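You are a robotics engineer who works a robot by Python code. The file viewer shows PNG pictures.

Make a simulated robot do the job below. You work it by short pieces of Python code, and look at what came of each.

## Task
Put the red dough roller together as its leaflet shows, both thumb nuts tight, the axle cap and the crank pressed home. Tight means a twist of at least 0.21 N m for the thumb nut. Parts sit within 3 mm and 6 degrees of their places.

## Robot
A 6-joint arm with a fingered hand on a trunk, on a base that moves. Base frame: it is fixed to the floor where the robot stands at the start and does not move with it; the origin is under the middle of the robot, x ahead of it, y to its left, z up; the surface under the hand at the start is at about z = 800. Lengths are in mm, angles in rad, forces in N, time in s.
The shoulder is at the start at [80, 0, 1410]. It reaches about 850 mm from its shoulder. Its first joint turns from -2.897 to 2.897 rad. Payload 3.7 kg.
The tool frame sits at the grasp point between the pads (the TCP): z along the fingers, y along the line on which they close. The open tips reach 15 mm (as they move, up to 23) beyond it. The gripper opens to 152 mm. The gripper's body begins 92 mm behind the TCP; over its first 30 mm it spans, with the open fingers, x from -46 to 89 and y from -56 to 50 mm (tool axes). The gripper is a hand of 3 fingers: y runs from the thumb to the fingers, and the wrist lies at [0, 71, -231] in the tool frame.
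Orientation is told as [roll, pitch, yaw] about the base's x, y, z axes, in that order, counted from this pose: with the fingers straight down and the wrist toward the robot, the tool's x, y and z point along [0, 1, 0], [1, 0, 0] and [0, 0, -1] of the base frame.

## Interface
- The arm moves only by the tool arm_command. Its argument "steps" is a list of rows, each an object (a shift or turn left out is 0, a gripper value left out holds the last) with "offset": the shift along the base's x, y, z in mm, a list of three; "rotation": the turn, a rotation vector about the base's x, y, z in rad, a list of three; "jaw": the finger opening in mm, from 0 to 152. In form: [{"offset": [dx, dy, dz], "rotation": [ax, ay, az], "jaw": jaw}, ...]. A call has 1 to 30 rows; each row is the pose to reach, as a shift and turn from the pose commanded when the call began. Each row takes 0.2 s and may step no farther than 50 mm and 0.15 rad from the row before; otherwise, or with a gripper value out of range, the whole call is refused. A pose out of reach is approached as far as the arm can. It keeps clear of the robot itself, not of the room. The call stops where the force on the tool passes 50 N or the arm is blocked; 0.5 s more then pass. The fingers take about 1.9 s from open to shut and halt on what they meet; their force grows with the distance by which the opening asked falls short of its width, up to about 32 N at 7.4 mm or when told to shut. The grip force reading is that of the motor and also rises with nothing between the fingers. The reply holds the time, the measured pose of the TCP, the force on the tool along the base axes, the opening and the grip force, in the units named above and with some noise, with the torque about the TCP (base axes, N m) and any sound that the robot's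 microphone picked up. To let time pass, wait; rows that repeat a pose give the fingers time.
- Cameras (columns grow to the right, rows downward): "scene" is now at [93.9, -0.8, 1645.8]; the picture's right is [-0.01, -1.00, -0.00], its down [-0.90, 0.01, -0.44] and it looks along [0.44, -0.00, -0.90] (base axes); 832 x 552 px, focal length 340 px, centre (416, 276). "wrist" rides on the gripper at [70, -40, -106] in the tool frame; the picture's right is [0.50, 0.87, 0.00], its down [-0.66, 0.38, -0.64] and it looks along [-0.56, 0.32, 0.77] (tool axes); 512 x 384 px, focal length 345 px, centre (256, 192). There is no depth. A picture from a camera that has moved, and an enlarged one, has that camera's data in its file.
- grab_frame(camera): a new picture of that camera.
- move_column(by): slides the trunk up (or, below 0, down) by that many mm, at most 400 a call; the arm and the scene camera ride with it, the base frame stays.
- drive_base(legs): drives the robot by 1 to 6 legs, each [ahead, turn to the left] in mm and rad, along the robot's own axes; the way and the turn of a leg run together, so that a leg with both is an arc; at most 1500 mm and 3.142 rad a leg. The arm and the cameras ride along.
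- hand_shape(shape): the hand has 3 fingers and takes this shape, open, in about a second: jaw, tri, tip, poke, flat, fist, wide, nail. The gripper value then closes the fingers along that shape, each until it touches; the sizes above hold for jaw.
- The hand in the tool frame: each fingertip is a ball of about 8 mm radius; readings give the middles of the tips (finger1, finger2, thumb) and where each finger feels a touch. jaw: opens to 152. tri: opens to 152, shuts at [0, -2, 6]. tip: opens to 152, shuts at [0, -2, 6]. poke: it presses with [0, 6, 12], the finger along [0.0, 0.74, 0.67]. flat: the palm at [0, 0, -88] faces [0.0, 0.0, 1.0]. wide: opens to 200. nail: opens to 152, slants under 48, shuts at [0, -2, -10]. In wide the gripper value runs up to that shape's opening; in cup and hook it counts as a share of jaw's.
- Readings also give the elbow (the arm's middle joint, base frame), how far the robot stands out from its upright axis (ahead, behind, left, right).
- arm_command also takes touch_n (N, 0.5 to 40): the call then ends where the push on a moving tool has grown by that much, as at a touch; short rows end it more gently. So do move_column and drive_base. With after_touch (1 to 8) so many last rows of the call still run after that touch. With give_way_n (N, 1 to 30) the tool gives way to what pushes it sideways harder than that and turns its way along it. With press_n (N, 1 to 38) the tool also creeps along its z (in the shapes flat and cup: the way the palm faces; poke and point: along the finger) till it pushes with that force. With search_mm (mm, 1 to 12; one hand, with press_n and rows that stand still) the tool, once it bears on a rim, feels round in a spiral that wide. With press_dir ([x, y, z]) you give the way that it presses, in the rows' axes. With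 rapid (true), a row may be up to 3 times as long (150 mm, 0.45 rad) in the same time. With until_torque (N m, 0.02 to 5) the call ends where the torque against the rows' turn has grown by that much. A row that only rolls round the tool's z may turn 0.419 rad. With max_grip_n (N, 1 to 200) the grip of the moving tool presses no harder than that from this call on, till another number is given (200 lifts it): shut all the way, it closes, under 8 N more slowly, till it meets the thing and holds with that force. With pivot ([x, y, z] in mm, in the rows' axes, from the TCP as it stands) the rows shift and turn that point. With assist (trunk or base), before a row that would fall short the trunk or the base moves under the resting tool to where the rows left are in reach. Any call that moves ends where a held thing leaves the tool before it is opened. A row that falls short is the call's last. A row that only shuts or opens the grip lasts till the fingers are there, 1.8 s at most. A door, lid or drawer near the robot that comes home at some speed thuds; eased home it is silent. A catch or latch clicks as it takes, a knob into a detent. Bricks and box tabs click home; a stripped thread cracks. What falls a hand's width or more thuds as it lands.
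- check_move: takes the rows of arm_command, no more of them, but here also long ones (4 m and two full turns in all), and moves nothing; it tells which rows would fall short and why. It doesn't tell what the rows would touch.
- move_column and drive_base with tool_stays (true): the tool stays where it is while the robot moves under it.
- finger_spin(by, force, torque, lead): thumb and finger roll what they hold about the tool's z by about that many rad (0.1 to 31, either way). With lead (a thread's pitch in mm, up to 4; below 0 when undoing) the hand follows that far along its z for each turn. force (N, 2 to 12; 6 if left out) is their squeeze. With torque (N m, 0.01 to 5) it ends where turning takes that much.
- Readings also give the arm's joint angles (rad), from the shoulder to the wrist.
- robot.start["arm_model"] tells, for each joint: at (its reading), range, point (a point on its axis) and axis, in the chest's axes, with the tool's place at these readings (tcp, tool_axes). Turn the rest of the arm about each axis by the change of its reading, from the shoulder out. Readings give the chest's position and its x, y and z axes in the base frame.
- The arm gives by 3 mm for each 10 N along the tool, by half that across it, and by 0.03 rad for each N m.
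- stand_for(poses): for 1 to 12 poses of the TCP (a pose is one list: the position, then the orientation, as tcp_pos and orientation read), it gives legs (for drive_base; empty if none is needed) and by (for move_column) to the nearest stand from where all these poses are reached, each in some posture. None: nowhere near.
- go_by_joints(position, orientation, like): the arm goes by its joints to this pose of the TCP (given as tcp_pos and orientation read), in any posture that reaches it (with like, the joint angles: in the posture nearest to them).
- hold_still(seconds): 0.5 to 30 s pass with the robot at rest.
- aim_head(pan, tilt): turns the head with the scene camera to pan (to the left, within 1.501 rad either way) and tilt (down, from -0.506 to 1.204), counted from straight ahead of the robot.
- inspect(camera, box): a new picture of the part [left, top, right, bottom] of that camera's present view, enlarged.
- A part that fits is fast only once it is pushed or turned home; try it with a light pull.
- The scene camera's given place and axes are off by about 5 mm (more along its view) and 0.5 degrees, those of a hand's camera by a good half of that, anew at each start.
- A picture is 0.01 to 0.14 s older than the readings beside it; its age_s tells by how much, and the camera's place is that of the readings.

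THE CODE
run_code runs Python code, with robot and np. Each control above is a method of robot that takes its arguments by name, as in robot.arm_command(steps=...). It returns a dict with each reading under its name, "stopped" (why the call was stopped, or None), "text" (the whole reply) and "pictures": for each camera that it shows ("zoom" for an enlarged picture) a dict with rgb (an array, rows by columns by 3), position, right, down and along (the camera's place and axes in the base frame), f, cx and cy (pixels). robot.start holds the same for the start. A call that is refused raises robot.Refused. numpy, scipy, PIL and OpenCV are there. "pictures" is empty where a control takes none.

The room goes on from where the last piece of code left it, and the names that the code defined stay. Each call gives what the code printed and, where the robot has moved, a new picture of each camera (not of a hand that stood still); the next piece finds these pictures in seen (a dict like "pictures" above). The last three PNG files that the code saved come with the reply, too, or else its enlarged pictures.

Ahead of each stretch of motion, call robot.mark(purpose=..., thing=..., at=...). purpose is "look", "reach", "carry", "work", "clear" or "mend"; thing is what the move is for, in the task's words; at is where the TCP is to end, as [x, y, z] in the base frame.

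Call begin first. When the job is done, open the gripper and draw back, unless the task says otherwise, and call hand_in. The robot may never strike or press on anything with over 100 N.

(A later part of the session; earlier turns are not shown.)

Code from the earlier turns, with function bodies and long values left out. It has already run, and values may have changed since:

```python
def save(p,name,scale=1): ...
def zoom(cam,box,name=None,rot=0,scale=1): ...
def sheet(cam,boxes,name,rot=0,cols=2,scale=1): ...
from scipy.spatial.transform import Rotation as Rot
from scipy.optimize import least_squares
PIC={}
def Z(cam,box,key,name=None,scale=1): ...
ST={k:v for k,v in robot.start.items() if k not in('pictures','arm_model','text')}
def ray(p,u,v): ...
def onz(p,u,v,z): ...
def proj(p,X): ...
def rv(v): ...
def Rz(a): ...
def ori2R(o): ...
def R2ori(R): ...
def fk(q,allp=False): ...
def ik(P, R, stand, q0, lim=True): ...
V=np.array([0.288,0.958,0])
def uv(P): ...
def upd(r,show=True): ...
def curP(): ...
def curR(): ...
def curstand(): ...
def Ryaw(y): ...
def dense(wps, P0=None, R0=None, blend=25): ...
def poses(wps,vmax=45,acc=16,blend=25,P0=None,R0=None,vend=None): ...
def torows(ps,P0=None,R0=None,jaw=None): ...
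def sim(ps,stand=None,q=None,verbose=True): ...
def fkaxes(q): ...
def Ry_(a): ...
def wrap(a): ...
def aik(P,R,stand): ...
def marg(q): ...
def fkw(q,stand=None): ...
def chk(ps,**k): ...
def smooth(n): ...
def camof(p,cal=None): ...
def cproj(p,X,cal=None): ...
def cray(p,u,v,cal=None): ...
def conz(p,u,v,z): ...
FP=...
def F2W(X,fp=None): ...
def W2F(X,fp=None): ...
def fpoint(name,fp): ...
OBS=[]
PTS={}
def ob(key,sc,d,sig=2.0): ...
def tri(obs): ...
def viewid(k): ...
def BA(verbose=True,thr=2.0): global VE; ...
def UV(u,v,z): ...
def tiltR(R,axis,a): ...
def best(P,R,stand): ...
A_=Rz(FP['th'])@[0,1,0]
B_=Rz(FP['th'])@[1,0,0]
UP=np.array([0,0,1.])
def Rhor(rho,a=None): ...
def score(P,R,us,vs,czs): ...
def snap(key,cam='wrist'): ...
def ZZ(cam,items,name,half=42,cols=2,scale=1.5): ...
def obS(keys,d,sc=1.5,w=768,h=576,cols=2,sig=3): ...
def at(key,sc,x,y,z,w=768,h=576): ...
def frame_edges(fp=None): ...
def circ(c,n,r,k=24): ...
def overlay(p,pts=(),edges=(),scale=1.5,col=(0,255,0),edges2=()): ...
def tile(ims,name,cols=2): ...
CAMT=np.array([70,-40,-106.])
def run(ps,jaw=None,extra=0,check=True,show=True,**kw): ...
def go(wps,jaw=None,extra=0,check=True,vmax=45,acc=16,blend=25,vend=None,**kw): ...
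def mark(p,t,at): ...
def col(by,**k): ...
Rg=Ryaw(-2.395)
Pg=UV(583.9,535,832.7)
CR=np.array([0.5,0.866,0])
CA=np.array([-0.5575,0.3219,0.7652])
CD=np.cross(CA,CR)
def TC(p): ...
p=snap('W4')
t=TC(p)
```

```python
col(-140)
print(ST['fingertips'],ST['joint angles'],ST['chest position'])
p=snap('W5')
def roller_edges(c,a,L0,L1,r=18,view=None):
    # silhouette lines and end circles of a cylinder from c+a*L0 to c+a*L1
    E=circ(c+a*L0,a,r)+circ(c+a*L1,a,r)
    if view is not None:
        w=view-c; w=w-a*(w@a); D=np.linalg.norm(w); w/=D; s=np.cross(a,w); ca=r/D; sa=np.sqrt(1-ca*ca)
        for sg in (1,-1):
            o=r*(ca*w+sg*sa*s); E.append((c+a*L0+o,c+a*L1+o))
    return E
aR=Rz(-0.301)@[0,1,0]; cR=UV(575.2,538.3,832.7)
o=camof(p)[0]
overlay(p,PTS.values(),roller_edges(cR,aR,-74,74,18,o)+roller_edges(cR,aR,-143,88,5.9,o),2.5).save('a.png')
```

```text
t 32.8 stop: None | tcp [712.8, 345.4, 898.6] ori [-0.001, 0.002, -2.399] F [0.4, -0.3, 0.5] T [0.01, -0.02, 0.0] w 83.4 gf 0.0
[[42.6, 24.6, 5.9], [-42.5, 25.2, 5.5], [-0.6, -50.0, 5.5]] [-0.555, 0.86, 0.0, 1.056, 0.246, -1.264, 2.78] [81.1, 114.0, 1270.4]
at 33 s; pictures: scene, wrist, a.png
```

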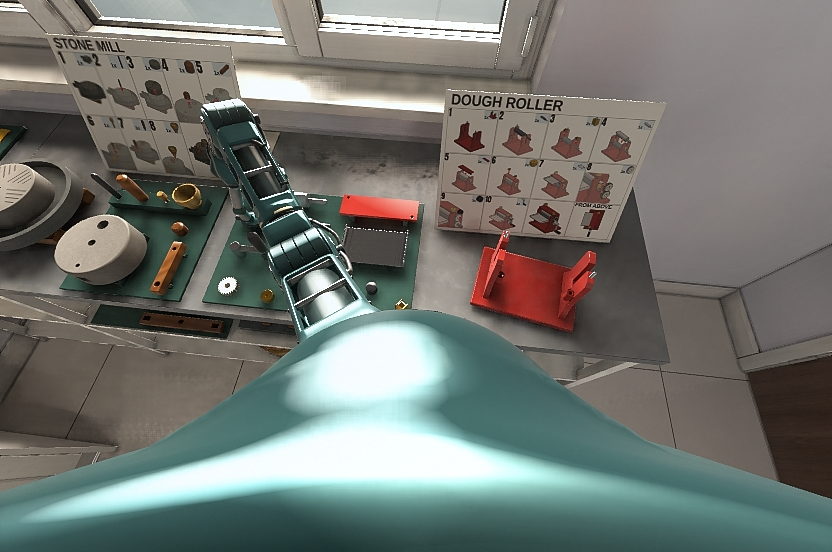

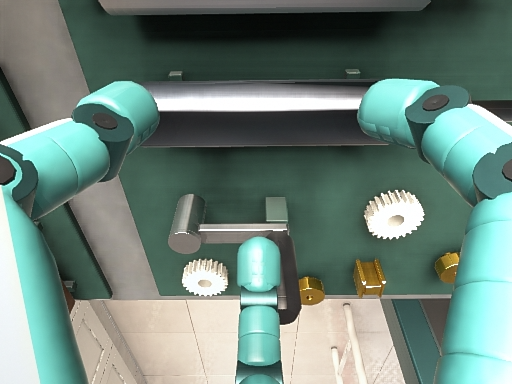

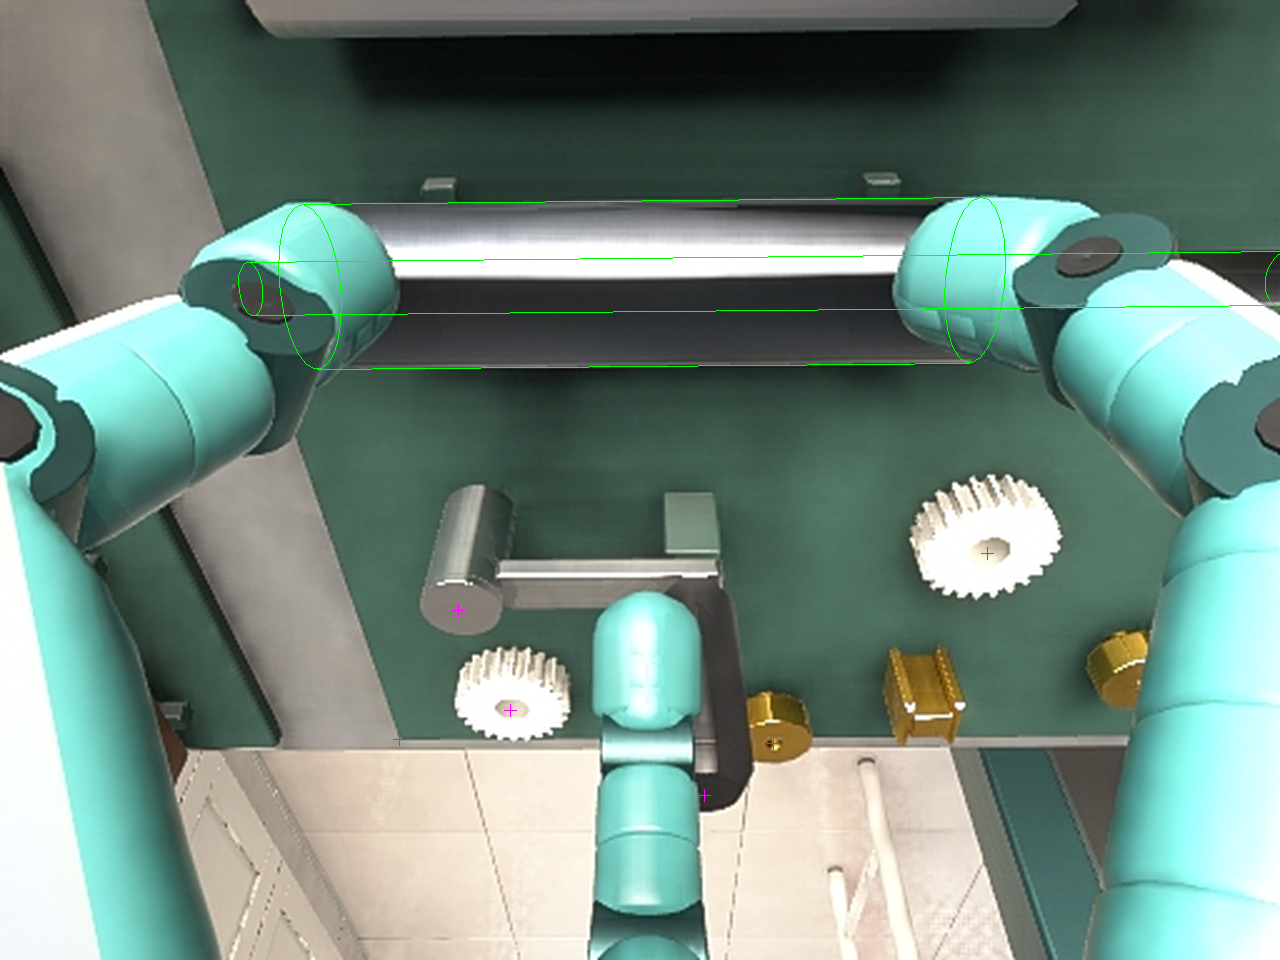

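```python
ZZ('wrist',{'w5_gear1':(200,255),'w5_gear2':(394,215),'w5_nb':(342,282),'w5_mat':(160,290)},'a.png')
p=Z('scene',[462,222,608,340],'s5_frame'); overlay(p,[F2W(fpoint('F.L.sock',FP)),F2W(fpoint('F.R.sock',FP))],[],2).save('b.png')
MC=np.c_[CR,CD,CA]
def toolfromcam(p):
    M=np.c_[p['right'],p['down'],p['along']]; R=M@MC.T; u_,_,vt=np.linalg.svd(R);R=u_@vt
    return np.array(p['position'])-R@CAMT,R
for k in ('W0','W1','W2','w3_gear1','W4','W5'):
    p=PIC[k];s=p['state'];P,R=toolfromcam(p); print(k,P-s['tcp_pos'],1000*Rot.from_matrix(R@ori2R(s['orientation']).T).as_rotvec())
```

```text
W0 [-2.316  2.117  1.887] [ 0.218 -2.797 -0.006]
W1 [0.146 0.57  2.365] [-1.784 -1.182  0.475]
W2 [-1.038  1.406  2.597] [ 1.579  0.769 -0.453]
w3_gear1 [-1.092  1.07   0.924] [-0.875 -2.853  0.359]
W4 [0.466 0.84  1.488] [-1.01   1.198 -1.39 ]
W5 [0.303 1.073 2.623] [-0.017  3.036 -1.709]
at 33 s; pictures: a.png, b.png
```

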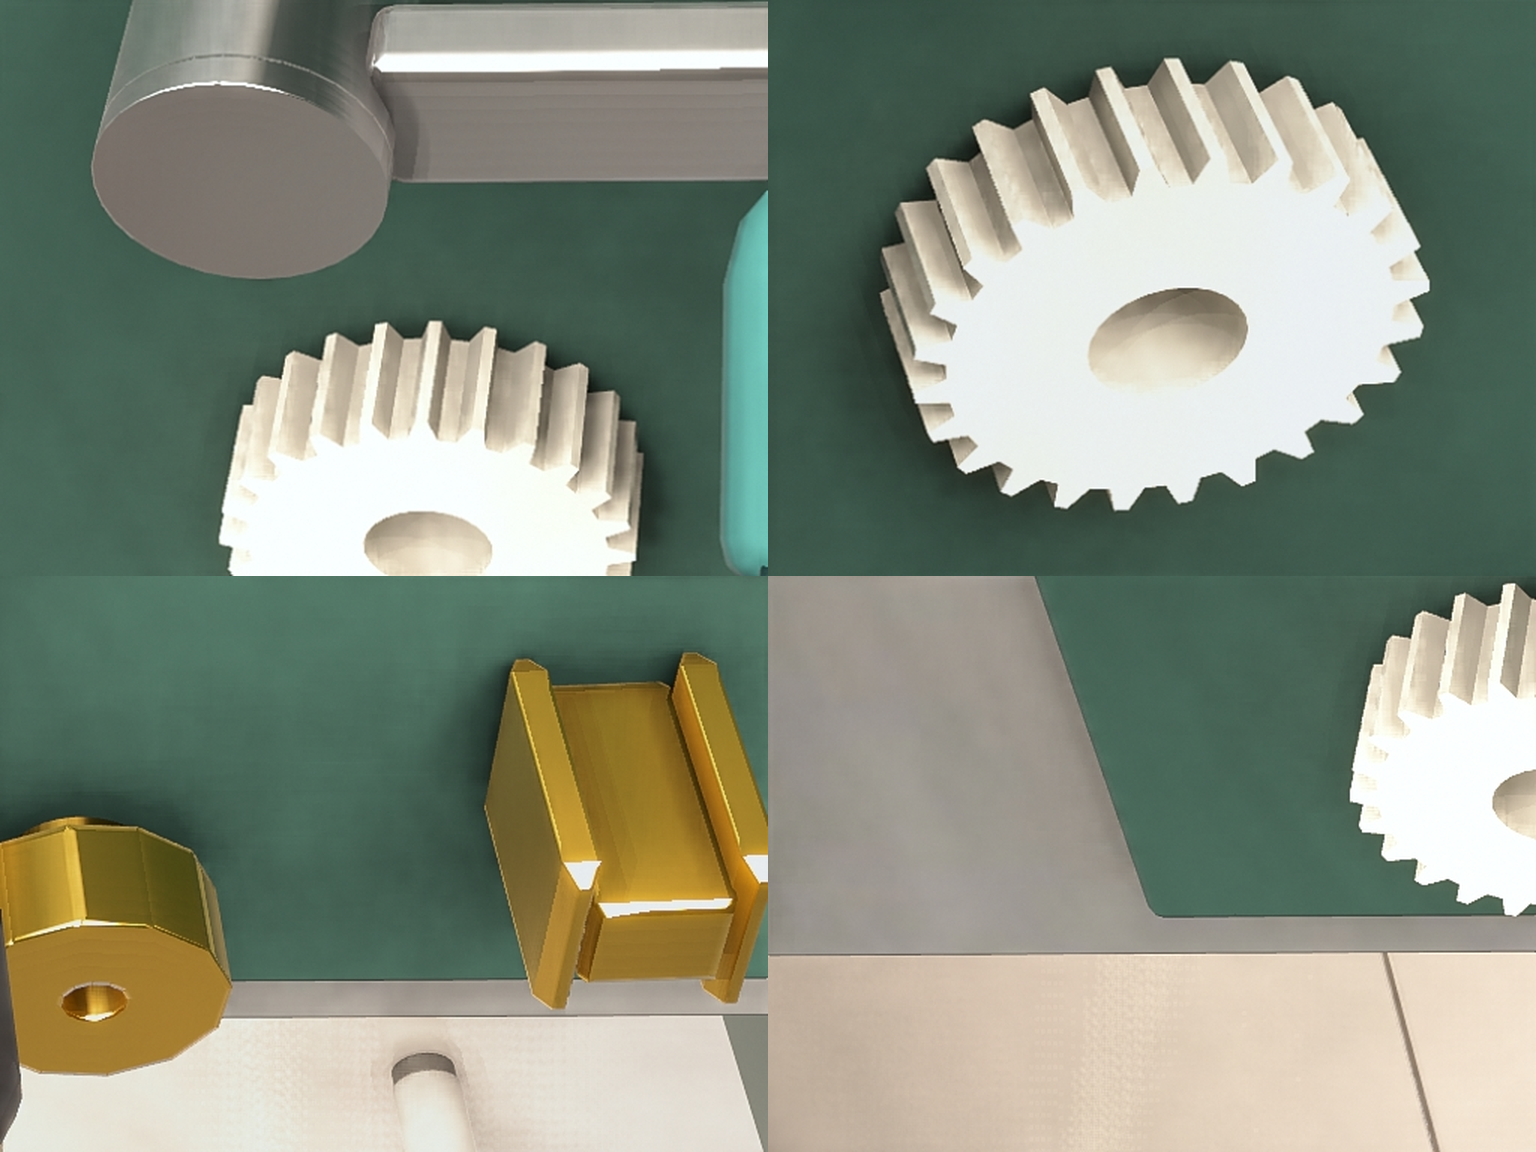

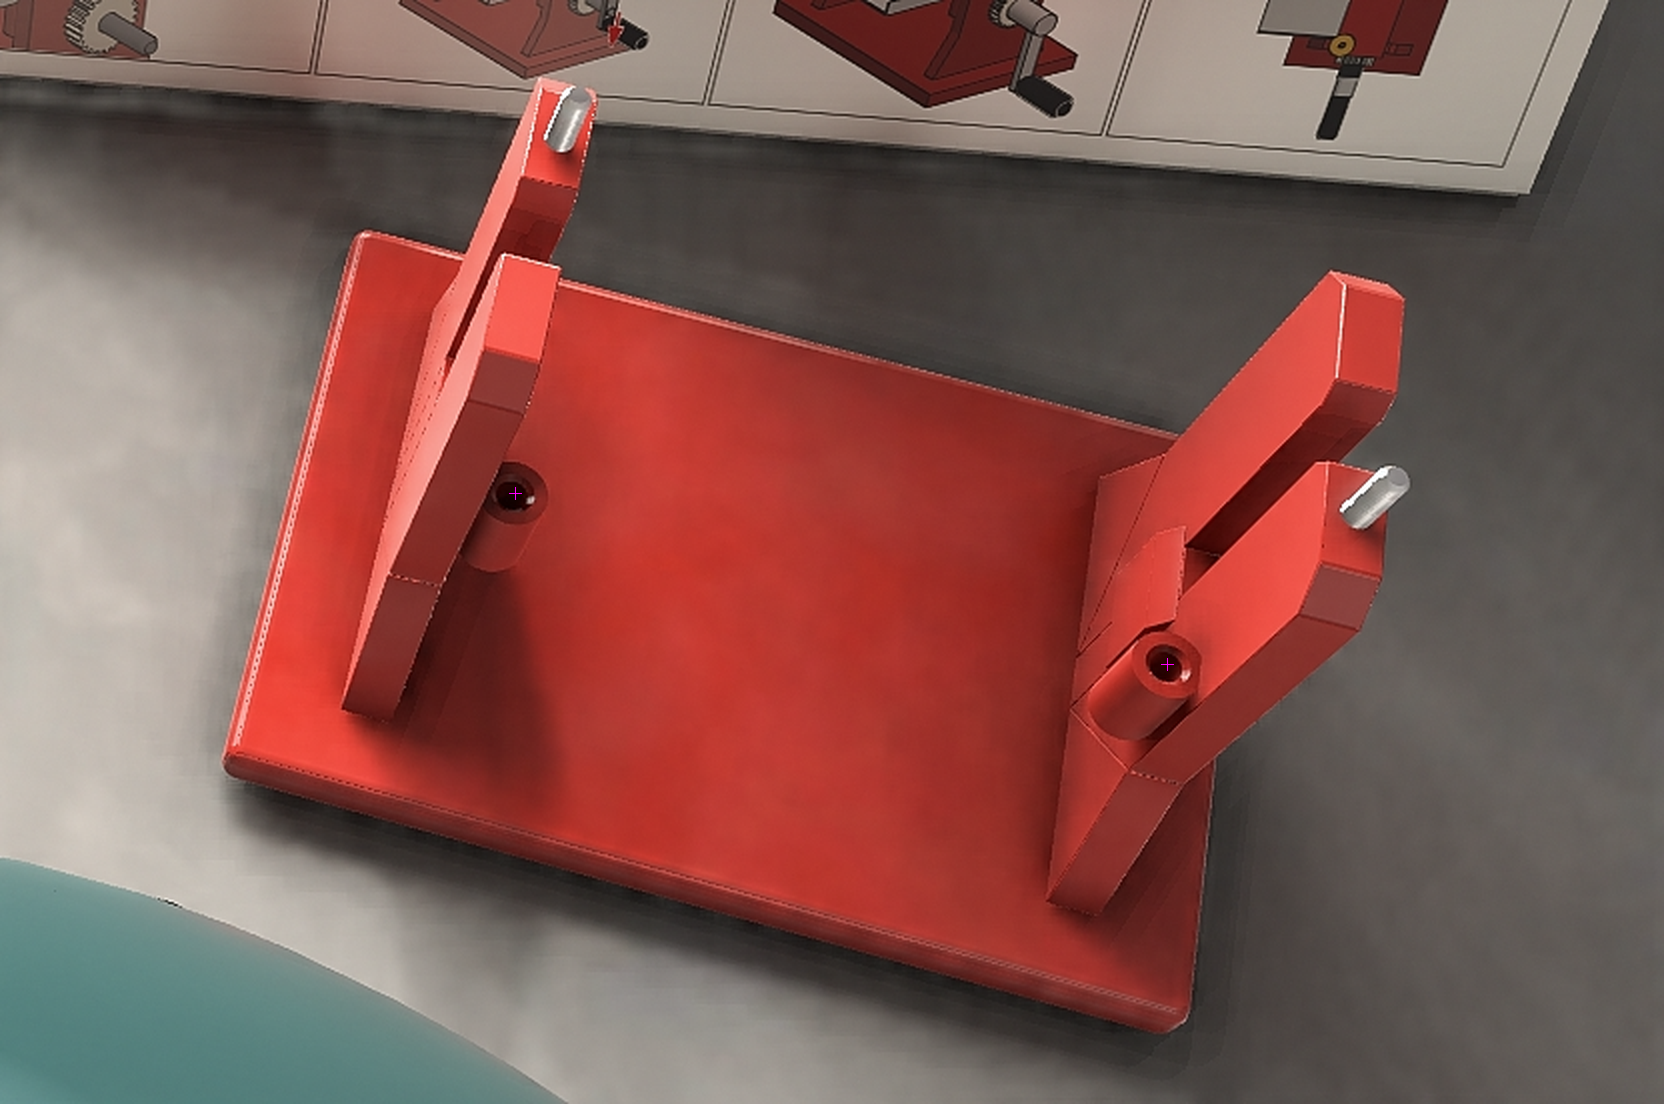

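```python
obS(['w5_gear1','w5_gear2','w5_nb','w5_mat'],[('hub',(241,181)),('gear1',(428,548)),('gear2',(1168,340)),('nut1',(95,1002)),('blk1',(657,947)),('matNL',(1152,914))])
obS(['w3_gear1','w3_gear2','w3_nb','w3_blk2'],[('gear1',(379,311)),('gear2',(1152,310)),('nut1',(204,994)),('blk1',(592,873)),('matNL',(78,499)),('cap',(957,776))])
ob('s5_frame',2,{'F.L.top.o.n':(484,350),'F.L.top.i.n':(541,361),'F.L.tops.i.n':(559,266),'F.L.tops.o.n':(503,255),'F.L.foot.o.n':(342,709),'F.L.foot.i.n':(391,721),'F.L.knee.o.n':(389,575),'F.L.knee.i.n':(441,585),'F.L.ch.o.n':(468,400),'F.L.ch.i.n':(524,411),
 'F.R.sock':(1167,664),'F.L.sock':(515,493),'F.L.stud':(576,98),'F.R.stud':(1396,479),'F.L.tops.o.f':(523,176),'F.L.tops.i.f':(578,188),
 'F.R.tops.i.f':(1336,379),'F.R.tops.o.f':(1396,392),'F.R.top.i.f':(1345,286),'F.R.top.o.f':(1404,299),'F.R.tops.i.n':(1328,462),'F.R.top.i.n':(1321,564),'F.R.top.o.n':(1383,578),'F.R.ch.i.n':(1299,615),'F.R.ch.o.n':(1361,629),'F.R.knee.i.n':(1128,771),'F.R.knee.o.n':(1184,783),'F.R.foot.i.n':(1047,902),'F.R.foot.o.n':(1100,914),'F.R.foot.i.f':(1099,477),'F.R.knee.i.f':(1163,456),'F.R.slot.i.f':(1186,546),'leafBR':(1531,194)},2.5)
OBS[:]=[o for o in OBS if o[1]!='plFL' and not(o[1]=='tabNR')]
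BA()
for k,v in VE.items(): print(k,v)
for n in ('gear1','gear2','hub','nut1','nut2','blk1','blk2','dR','matNL'): print(n,uv(PTS[n]))
```

```text
cal {'scene': array([-0.387,  0.049,  1.811, -4.268, -3.021, -0.447]), 'wrist': array([-0.895, -1.62 , -2.296, -2.099, -6.836,  4.341])} sd [1.704 1.492 2.653 1.709 1.645 2.154 0.748 1.436 1.818 1.771 2.179 2.027]
{'x': (431.4, 1.0), 'y': (-199.0, 1.1), 'z': (808.7, 2.4), 'th': (-0.484, 0.002), 'yi': (75.2, 0.2), 't': (11.3, 0.1), 'hb': (12.2, 0.5), 'H': (144.5, 0.7), 's': (6.5, 0.3), 'zs': (73.4, 0.7), 'wp': (39.6, 0.2), 'c1': (7.5, 0.3), 'c1z': (7.5, 0.4), 'c2': (3.2, 0.3), 'wf': (55.5, 0.3), 'zk': (54.1, 0.7), 'xs': (20.0, 0.3), 'ys': (81.1, 0.3), 'zst': (160.5, 0.9), 'xk': (-31.6, 0.4), 'yk': (68.2, 0.3), 'zsk': (89.7, 0.8)}
rms 0.45480309921282314 [('s1_frame', 'F.L.top.i.n', array([ 2.6, -0.8]))]
('scene', np.float64(94.0), np.float64(-1.0), np.float64(1646.0)) [-0.007  0.003 -0.001 -0.013 -0.267 -0.215]
('scene', np.float64(173.0), np.float64(96.0), np.float64(1506.0)) [ 0.005 -0.003  0.004 -0.099  0.184  0.203]
('wrist', np.float64(492.0), np.float64(-206.0), np.float64(1167.0)) [ 0.038  0.027  0.014 -0.194  0.276  0.   ]
('wrist', np.float64(623.0), np.float64(286.0), np.float64(1167.0)) [-0.083  0.002 -0.037 -0.35  -0.573  0.451]
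('wrist', np.float64(717.0), np.float64(276.0), np.float64(1168.0)) [ 0.179 -0.097  0.071  0.626  0.993  0.172]
('wrist', np.float64(718.0), np.float64(271.0), np.float64(1168.0)) [-0.18   0.049 -0.102 -0.364 -1.534 -0.143]
('wrist', np.float64(790.0), np.float64(322.0), np.float64(1007.0)) [ 0.031 -0.006  0.038  0.172  0.283 -0.232]
gear1 [403.31  589.088 823.958]
gear2 [480.469 436.141 823.788]
hub [488.502 590.013 850.707]
nut1 [386.898 493.609 828.545]
nut2 [420.147 371.314 828.539]
blk1 [410.884 443.582 838.383]
blk2 [391.903 200.291 837.876]
dR [574.051 394.466 831.458]
matNL [365.545 640.074 811.28 ]
at 33 s; pictures: none, as the robot has not moved
```

```python
_upd=upd
def upd(r,show=True):
    _upd(r,False); p=robot.grab_frame(camera='wrist')['pictures']['wrist']
    P,R=toolfromcam(p); ST['P']=P; ST['R']=R
    if show:
        print('t',r.get('time_s'),'stop:',r.get('stopped'),'| P',P.round(1),'ori',R2ori(R).round(3),'F',r.get('contact_force'),'T',r.get('wrist_torque'),'w',r.get('gripper_width'),'gf',r.get('grip_force'))
        known={'time_s','tcp_pos','orientation','contact_force','wrist_torque','gripper_width','grip_force','shape','fingertips','joint angles','elbow','trunk travel left (down, up)','robot x, y, heading','stands out','chest position','chest axes','head pan, tilt','pictures','text','stopped'}
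        ex={k:v for k,v in r.items() if k not in known}
        if ex: print('   ',ex)
    return r
def curP(): return ST['P'].copy()
def curR(): return ST['R'].copy()
ST['P'],ST['R']=toolfromcam(PIC['W5'])
def grip(jaw,**kw):
    r=upd(robot.arm_command(steps=[{'jaw':float(jaw)}],**kw)); print('   tips',r['fingertips']); return r
Pg=UV(584.3,535,836)
mark('reach','dark roller',Pg)
go([(Pg,Rg)],jaw=78,vmax=20,acc=10,vend=5)
p=snap('W6'); cR=UV(575.1,538,831.5); o=camof(p)[0]
overlay(p,[],roller_edges(cR,aR,-74,74,18,o)+roller_edges(cR,aR,-143,88,5.9,o),2).save('a.png')
print(uv(curP()),ST['fingertips'])
```

```text
t 34.3 stop: None | P [714.6 344.  833.5] ori [ 0.002  0.002 -2.393] F [0.3, 0.8, -0.2] T [0.03, -0.02, 0.03] w 77.9 gf 0.2
    {"joints allow a turn about the tool's z of": [0.175, -0.524]}
[585.568 535.335 833.489] [[40.9, 24.4, 6.6], [-40.8, 23.8, 6.3], [-0.3, -47.1, 6.7]]
at 34 s; pictures: scene, wrist, a.png
```

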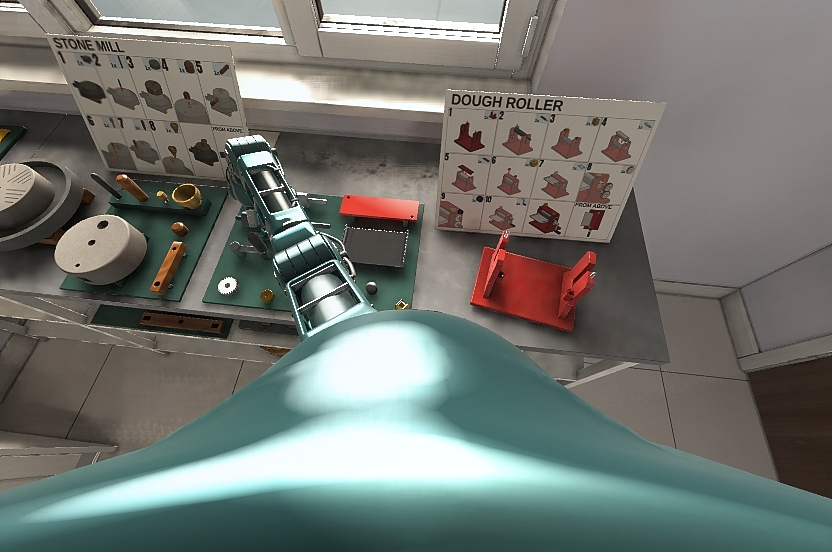

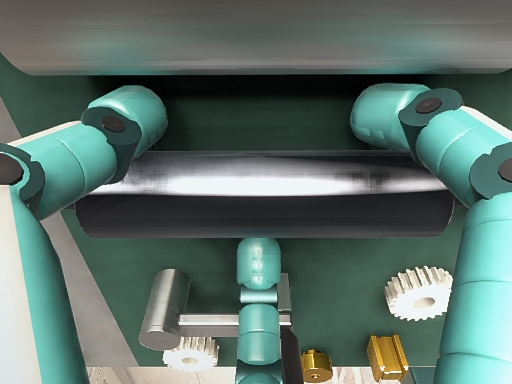

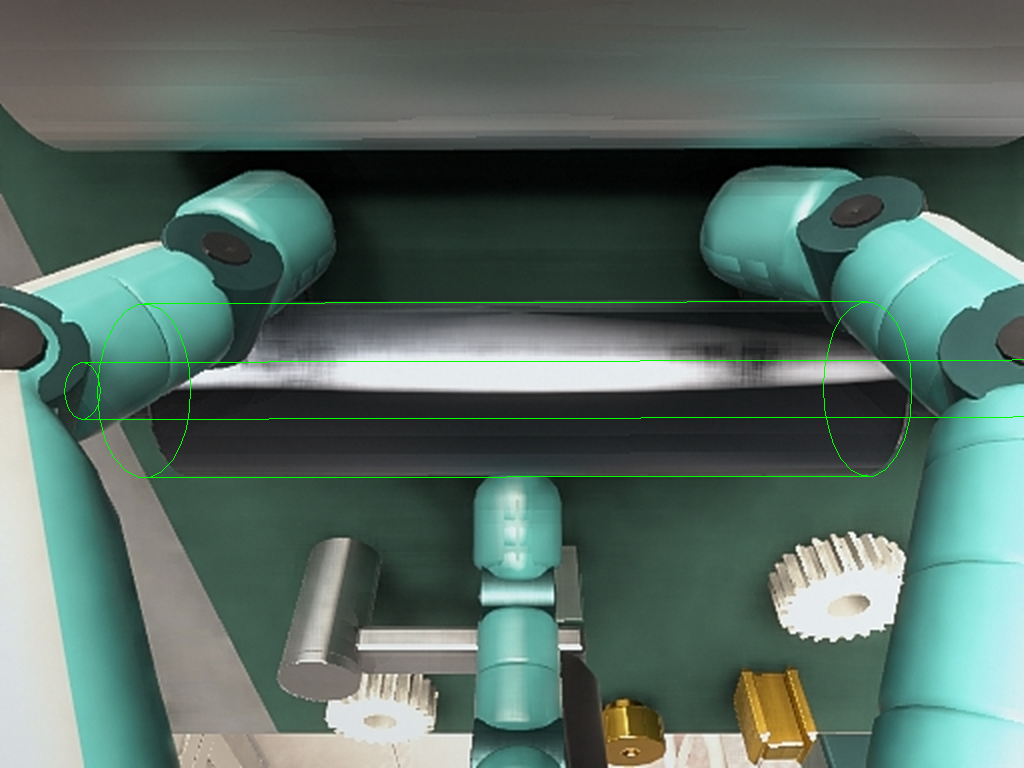

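```python
r=grip(0,max_grip_n=20); print(r['text'])
p=snap('W7'); o=camof(p)[0]; cR=UV(575.1,534.4,831.5)
overlay(p,[],roller_edges(cR,aR,-70,70,18,o),2).save('a.png')
```

```text
t 36.0 stop: None | P [715.4 343.7 833.7] ori [ 0.004  0.003 -2.392] F [1.9, 0.2, -0.2] T [0.0, 0.02, -0.01] w 37.6 gf 1.3
    {'mean force': [0.0, -0.11, -0.08], 'touch': [[16.5, 16.9, 7.8], [-26.4, 15.3, 6.9], [-5.7, -21.4, 6.8]], "joints allow a turn about the tool's z of": [0.175, -0.524]}
   tips [[23.0, 13.4, 7.1], [-32.7, 19.2, 6.1], [0.1, -25.8, 6.4]]
time_s: 36.0
tcp_pos: [715.3, 342.5, 832.0]
orientation: [0.003, 0.001, -2.391]
contact_force: [1.9, 0.2, -0.2]
mean force: [0.0, -0.11, -0.08]
wrist_torque: [0.0, 0.02, -0.01]
gripper_width: 37.6
grip_force: 1.3
shape: jaw
fingertips: [[23.0, 13.4, 7.1], [-32.7, 19.2, 6.1], [0.1, -25.8, 6.4]]
touch: [[16.5, 16.9, 7.8], [-26.4, 15.3, 6.9], [-5.7, -21.4, 6.8]]
joint angles: [-0.552, 0.829, 0.0, 0.867, 0.276, -1.047, 2.702]
elbow: [416.8, 201.0, 1065.1]
joints allow a turn about the tool's z of: [0.175, -0.524]
trunk travel left (down, up): [-631.0, 209.0]
robot x, y, heading: [77.0, 115.7, -0.179]
stands out: [692.0, 268.0, 400.0, 304.0]
chest position: [80.3, 115.0, 1270.6]
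chest axes: [[0.9835, -0.1811, -0.0005], [0.1811, 0.9835, -0.0002], [0.0005, 0.0001, 1.0]]
head pan, tilt: [-0.009, 1.114]
at 36 s; pictures: scene, wrist, a.png
```

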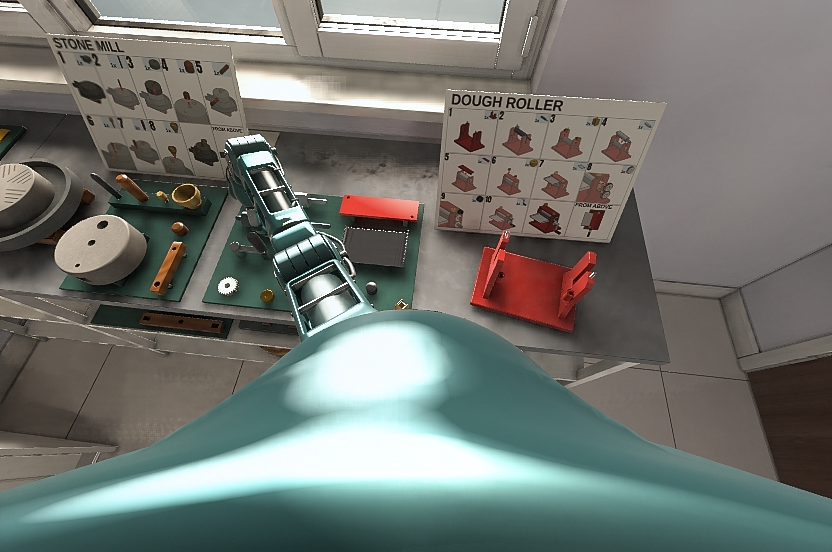

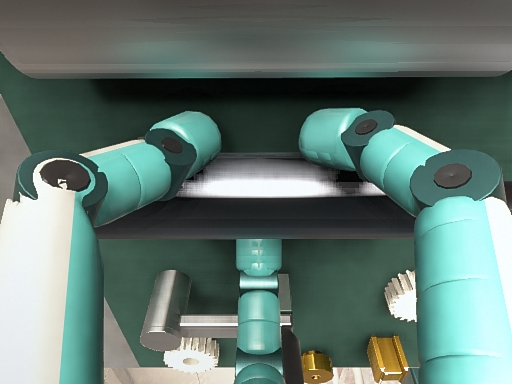

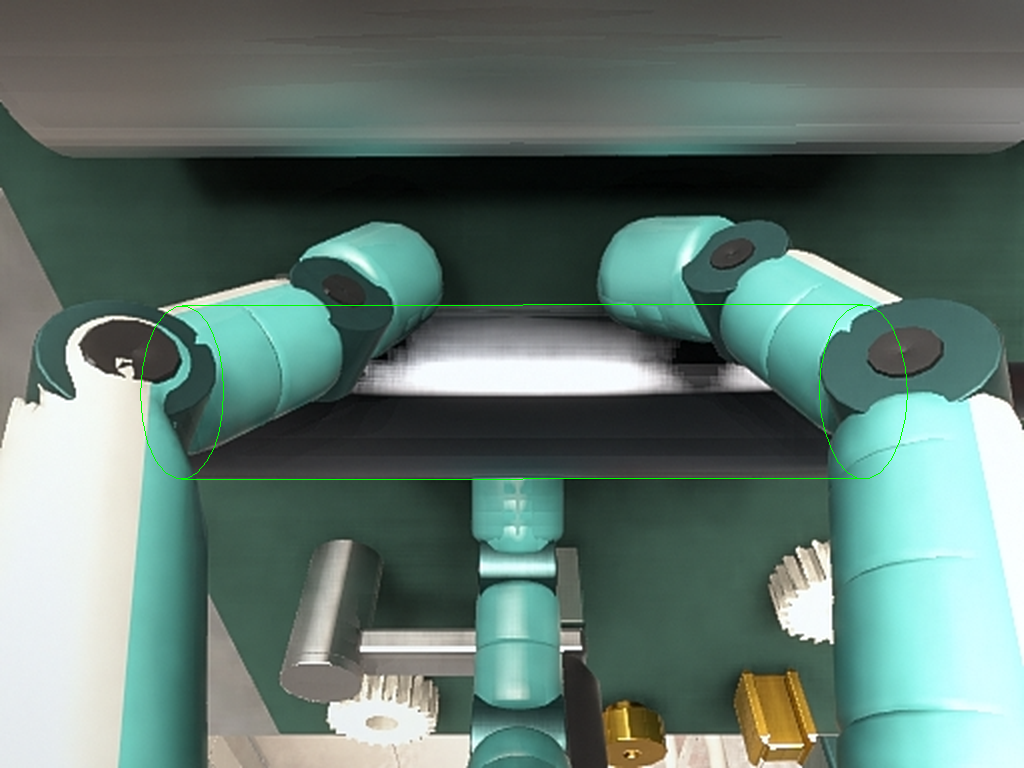

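```python
mark('carry','dark roller',curP()+[0,0,180])
rows=[{'jaw':0.0}]*3+[{'offset':[0,0,z],'jaw':0.0} for z in (3,8,16,26,34,38,38,38)]
r=upd(robot.arm_command(steps=rows)); print(ST['fingertips'])
p=snap('W8'); save(p,'a.png',2)
```

```text
t 38.4 stop: None | P [715.1 344.6 871.1] ori [ 0.003  0.002 -2.391] F [0.1, -0.2, -3.6] T [-0.02, -0.07, -0.01] w 34.9 gf 20.2
    {'mean force': [0.03, 0.38, -3.76], 'touch': [[5.3, 8.8, 1.5], [-30.2, 16.8, 5.9], [-4.8, -10.0, 1.9]], "joints allow a turn about the tool's z of": [0.175, -0.873]}
[[10.3, 6.0, 0.2], [-34.0, 19.9, 7.4], [-0.3, -12.1, 0.6]]
at 38 s; pictures: scene, wrist, a.png
```

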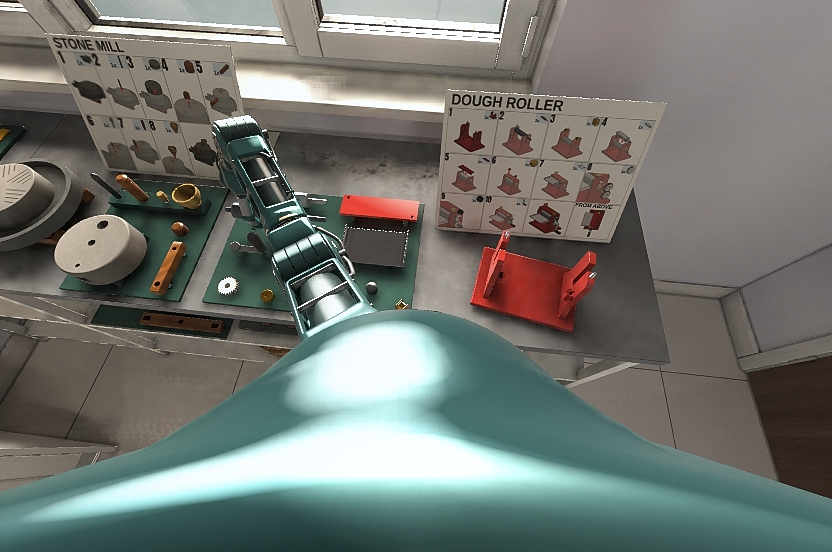

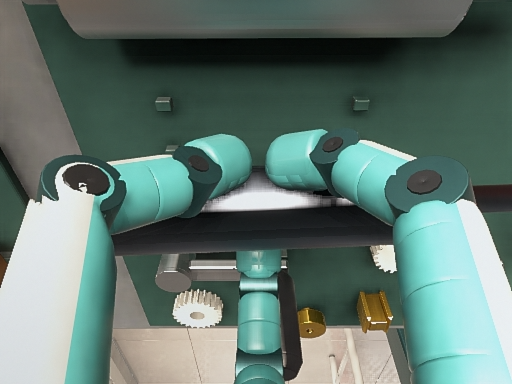

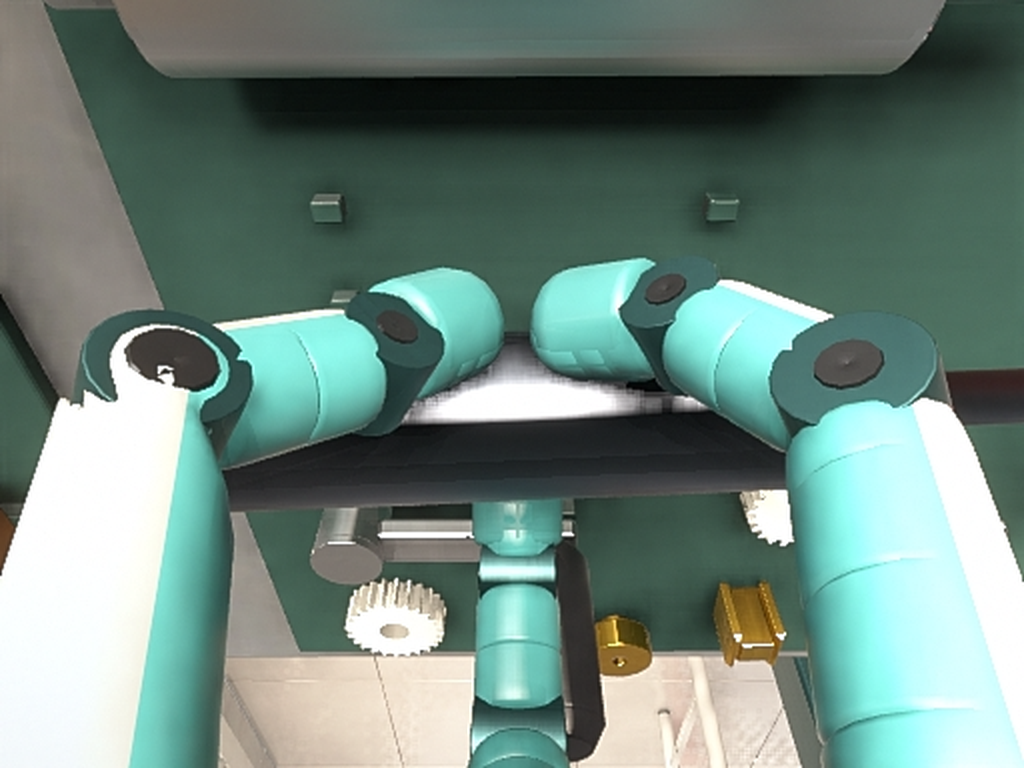

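```python
ZZ('wrist',{'w8_a':(150,245),'w8_b':(358,238),'w8_c':(470,198),'w8_d':(258,170)},'a.png')
p=Z('scene',[215,160,355,253],'s8'); save(p,'b.png',1.5)
```

```text
at 38 s; pictures: a.png, b.png
```

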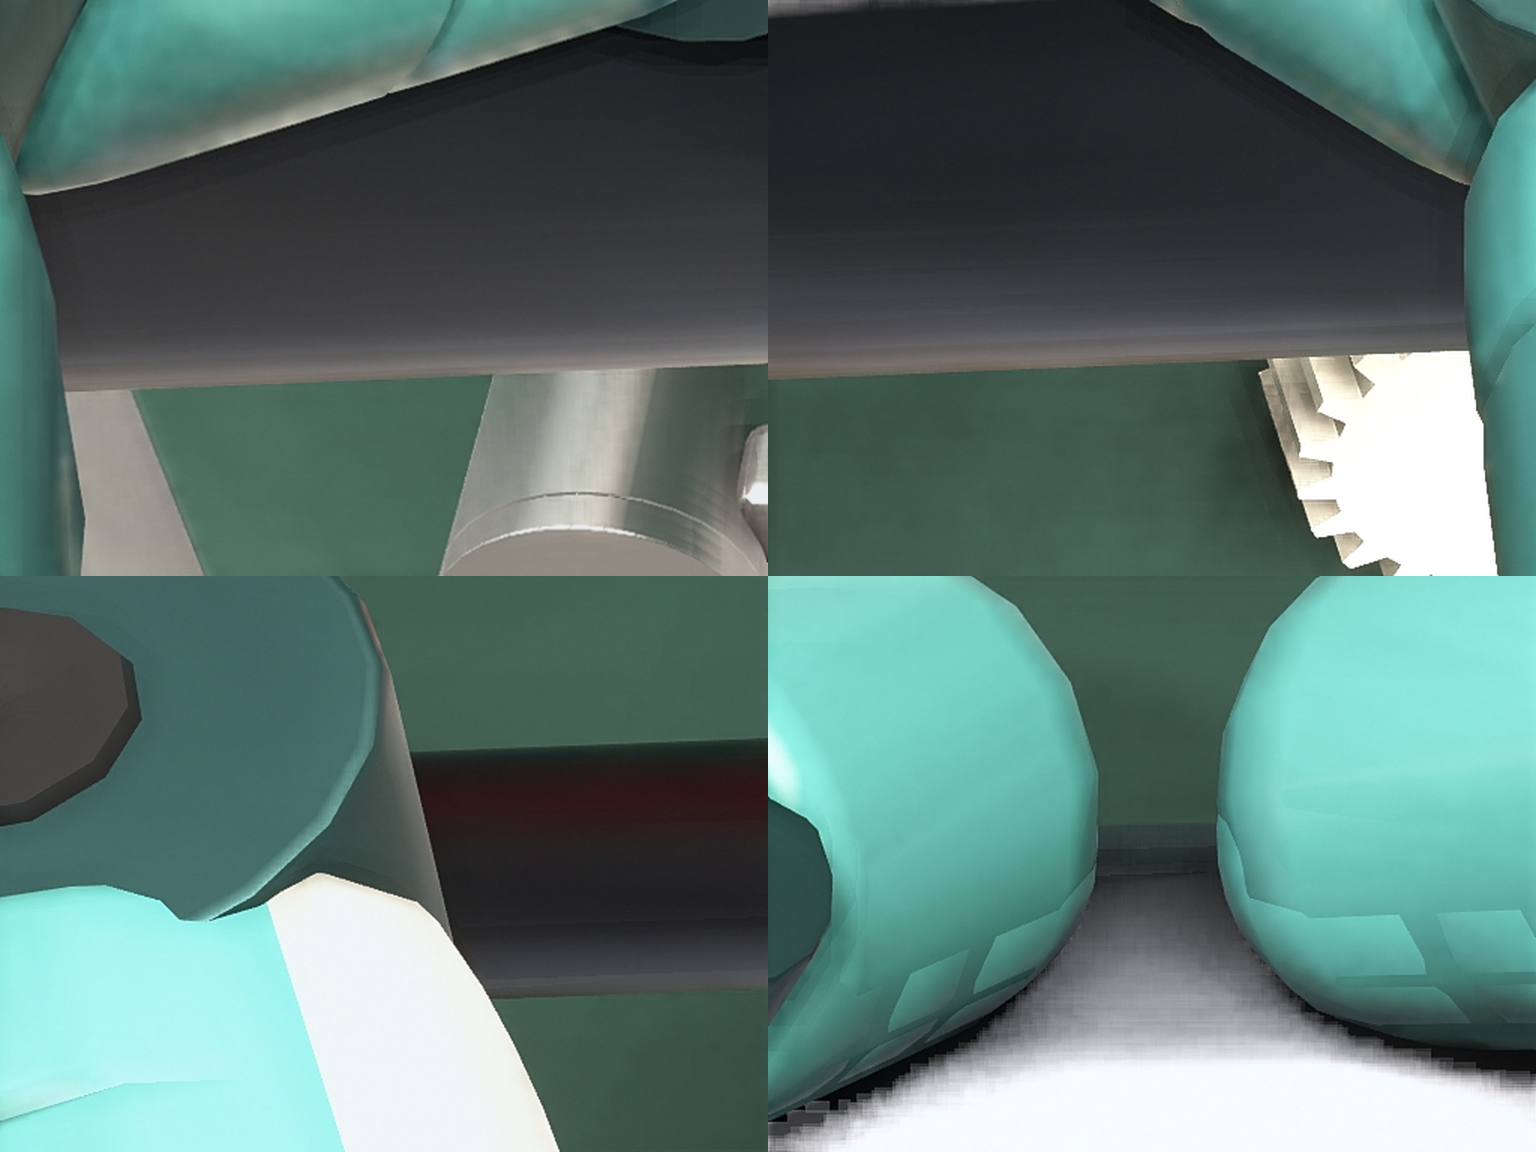

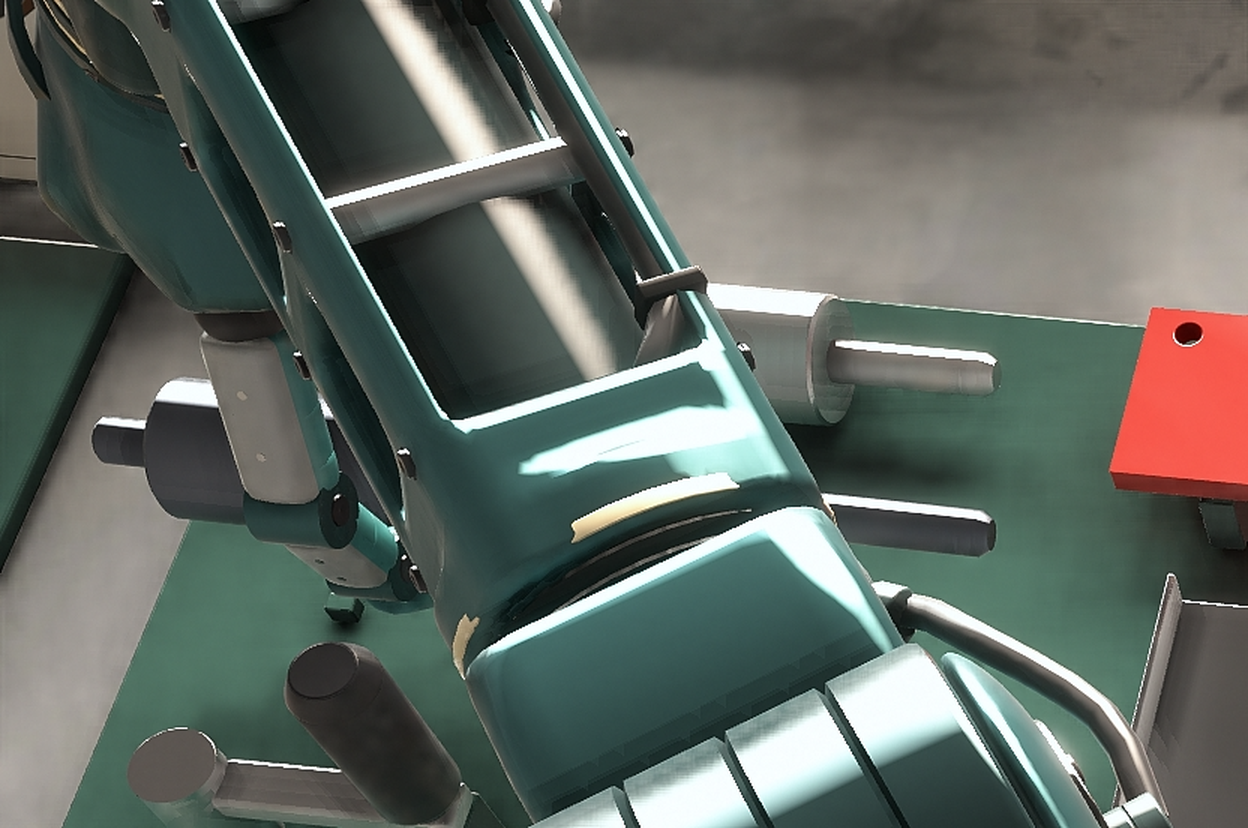

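```python
def sil(keys,d,sc=1.5,w=768,h=576,cols=2):
    out=[]
    for it in d:
        x,y=it[-1]; i=int(y//h)*cols+int(x//w); out.append(it[:-1]+(cray(PIC[keys[i]],(x%w)/sc,(y%h)/sc),))
    return out
def fitaxis(feats,c0,a0,prior_s=5.):
    e1=np.cross(a0,UP) if abs(a0[2])<0.9 else np.cross(a0,[1,0,0]); e1/=np.linalg.norm(e1); e2=np.cross(e1,a0)
    def un(x):
        a=a0+e1*x[3]+e2*x[4]; return c0+x[:3],a/np.linalg.norm(a)
    def f(x):
        c,a=un(x); res=[]
        for ft in feats:
            o,d=ft[-1]
            if ft[0]=='sil': n=np.cross(a,d); n/=np.linalg.norm(n); res.append((abs((o-c)@n)-ft[1])/ft[2])
            elif ft[0]=='pt': X=c+a*ft[1]-o; res+=list((X-d*(X@d))/ft[2])
            elif ft[0]=='rim':
                X=c+a*ft[1]; P=np.array([e[0] for e in circ(X,a,ft[2],360)])-o; res.append(np.min(np.linalg.norm(P-np.outer(P@d,d),axis=1))/ft[3])
        res.append(x[:3]@a0/prior_s); res+=list(x[:3]/30); res+=list(x[3:]/0.3)
        return np.array(res)
    s=least_squares(f,np.zeros(5),x_scale=[1,1,1,.01,.01]); c,a=un(s.x)
    print('res',s.fun.round(1),'sd',np.sqrt(np.diag(np.linalg.pinv(s.jac.T@s.jac))))
    return c,a
fe=sil(['w8_a','w8_b','w8_c','w8_d'],[('sil',18,.1,(100,391)),('sil',18,.1,(480,375)),('sil',18,.1,(790,378)),('sil',18,.1,(1440,352)),('sil',5.9,.1,(430,752)),('sil',5.9,.1,(760,739)),('sil',5.9,.1,(500,998)),('sil',5.9,.1,(760,988)),('sil',18,.15,(1158,822))])
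fe+=sil(['s8'],[('pt',-141,1.,(988,534)),('sil',5.9,.7,(840,494)),('sil',5.9,.7,(850,541)),('sil',5.9,.7,(125,418)),('sil',5.9,.7,(125,464)),('sil',18,.7,(190,378)),('sil',18,.7,(210,521))],w=9999,h=9999)
c,a=fitaxis(fe,UV(573,534.4,865),aR); print(uv(c),uv(a))
cT=curR().T@(c-curP()); aT=curR().T@a; print(cT,aT)
```

```text
res [ 0.1 -0.1 -0.6 -0.5  0.1  0.4  0.4  0.5 -1.   0.1 -0.1  0.   0.1 -0.4  0.2 -0.4 -0.2 -0.3  0.4 -0.1  0.1  0.2 -0.   0.1] sd [0.336 0.978 0.175 0.002 0.002]
[569.628 536.657 870.169] [-0.003  0.999  0.041]
[-14.288   7.623   0.865] [-0.506 -0.861 -0.042]
at 38 s; pictures: none, as the robot has not moved
```

```python
def align(a,b):
    a=a/np.linalg.norm(a);b=b/np.linalg.norm(b);c=np.cross(a,b);s=np.linalg.norm(c)
    return np.eye(3) if s<1e-9 else rv(c/s*np.arctan2(s,a@b))
def fax():
    global A_,B_; A_=Rz(FP['th'])@[0,1,0]; B_=Rz(FP['th'])@[1,0,0]
fax()
Rn=Ryaw(FP['th']-np.radians(120)); Rf=align(Rn@aT,A_)@Rn
Pf=F2W([0,0,190])-Rf@cT
st=curstand()[:3]+(1460,)
print(best(Pf,Rf,st),best(Pf-[0,0,111],Rf,st))
wps=[(UV(520,250,1050),Rz(-0.08)@curR()),(Pf+[0,0,20]+V*60,Rf),(Pf,Rf)]
ps=poses(wps,P0=curP()+[0,0,190],vmax=40,acc=10,vend=8); print(len(ps))
print([round(marg(best(P,R,st)),2) for P,R in ps])
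```

```text
[ 0.788  0.37   0.     1.633  0.696 -1.866  1.866] [ 0.788  0.337  0.     1.261  0.661 -1.548  1.609]
20
[np.float64(0.26), np.float64(0.26), np.float64(0.27), np.float64(0.29), np.float64(0.31), np.float64(0.34), np.float64(0.37), np.float64(0.36), np.float64(0.31), np.float64(0.28), np.float64(0.24), np.float64(0.21), np.float64(0.19), np.float64(0.16), np.float64(0.14), np.float64(0.12), np.float64(0.12), np.float64(0.13), np.float64(0.14), np.float64(0.14)]
at 38 s; pictures: none, as the robot has not moved
```

```python
mark('carry','dark roller',Pf)
col(190)
go(wps,vmax=40,acc=10,vend=8)
print(ST['fingertips'],ST['joint angles'])
p=snap('W9'); c=curP()+curR()@cT; a=curR()@aT; o=camof(p)[0]
overlay(p,[],frame_edges(),2.5,edges2=roller_edges(c,a,-70,70,18,o)+roller_edges(c,a,-141,92,5.9,o)).save('a.png')
p=Z('scene',[450,240,610,346],'s9'); o=camof(p)[0]
overlay(p,[],frame_edges(),1.5,edges2=roller_edges(c,a,-70,70,18,o)+roller_edges(c,a,-141,92,5.9,o)).save('b.png')
```

```text
t 41.3 stop: None | P [ 714.6  345.5 1059.9] ori [ 0.003  0.003 -2.391] F [-0.3, -0.8, -3.4] T [0.02, -0.06, -0.03] w 34.9 gf 20.1
    {'touch': [[4.9, 9.1, 2.1], [-30.0, 17.1, 6.0], [-5.3, -9.8, 2.8]]}
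t 45.9 stop: None | P [ 445.6 -208.7  999.8] ori [ 0.024 -0.037 -2.585] F [-0.6, -0.4, -3.6] T [-0.05, -0.07, -0.02] w 35.0 gf 20.7
    {'touch': [[6.3, 8.5, 2.6], [-29.4, 16.8, 5.6], [-4.8, -9.0, 2.5]], "joints allow a turn about the tool's z of": [1.222, -0.175]}
[[9.9, 6.6, 0.8], [-34.0, 19.9, 7.4], [-0.3, -12.1, 0.6]] [0.791, 0.374, 0.0, 1.632, 0.696, -1.869, 1.862]
at 46 s; pictures: scene, wrist, a.png, b.png
```

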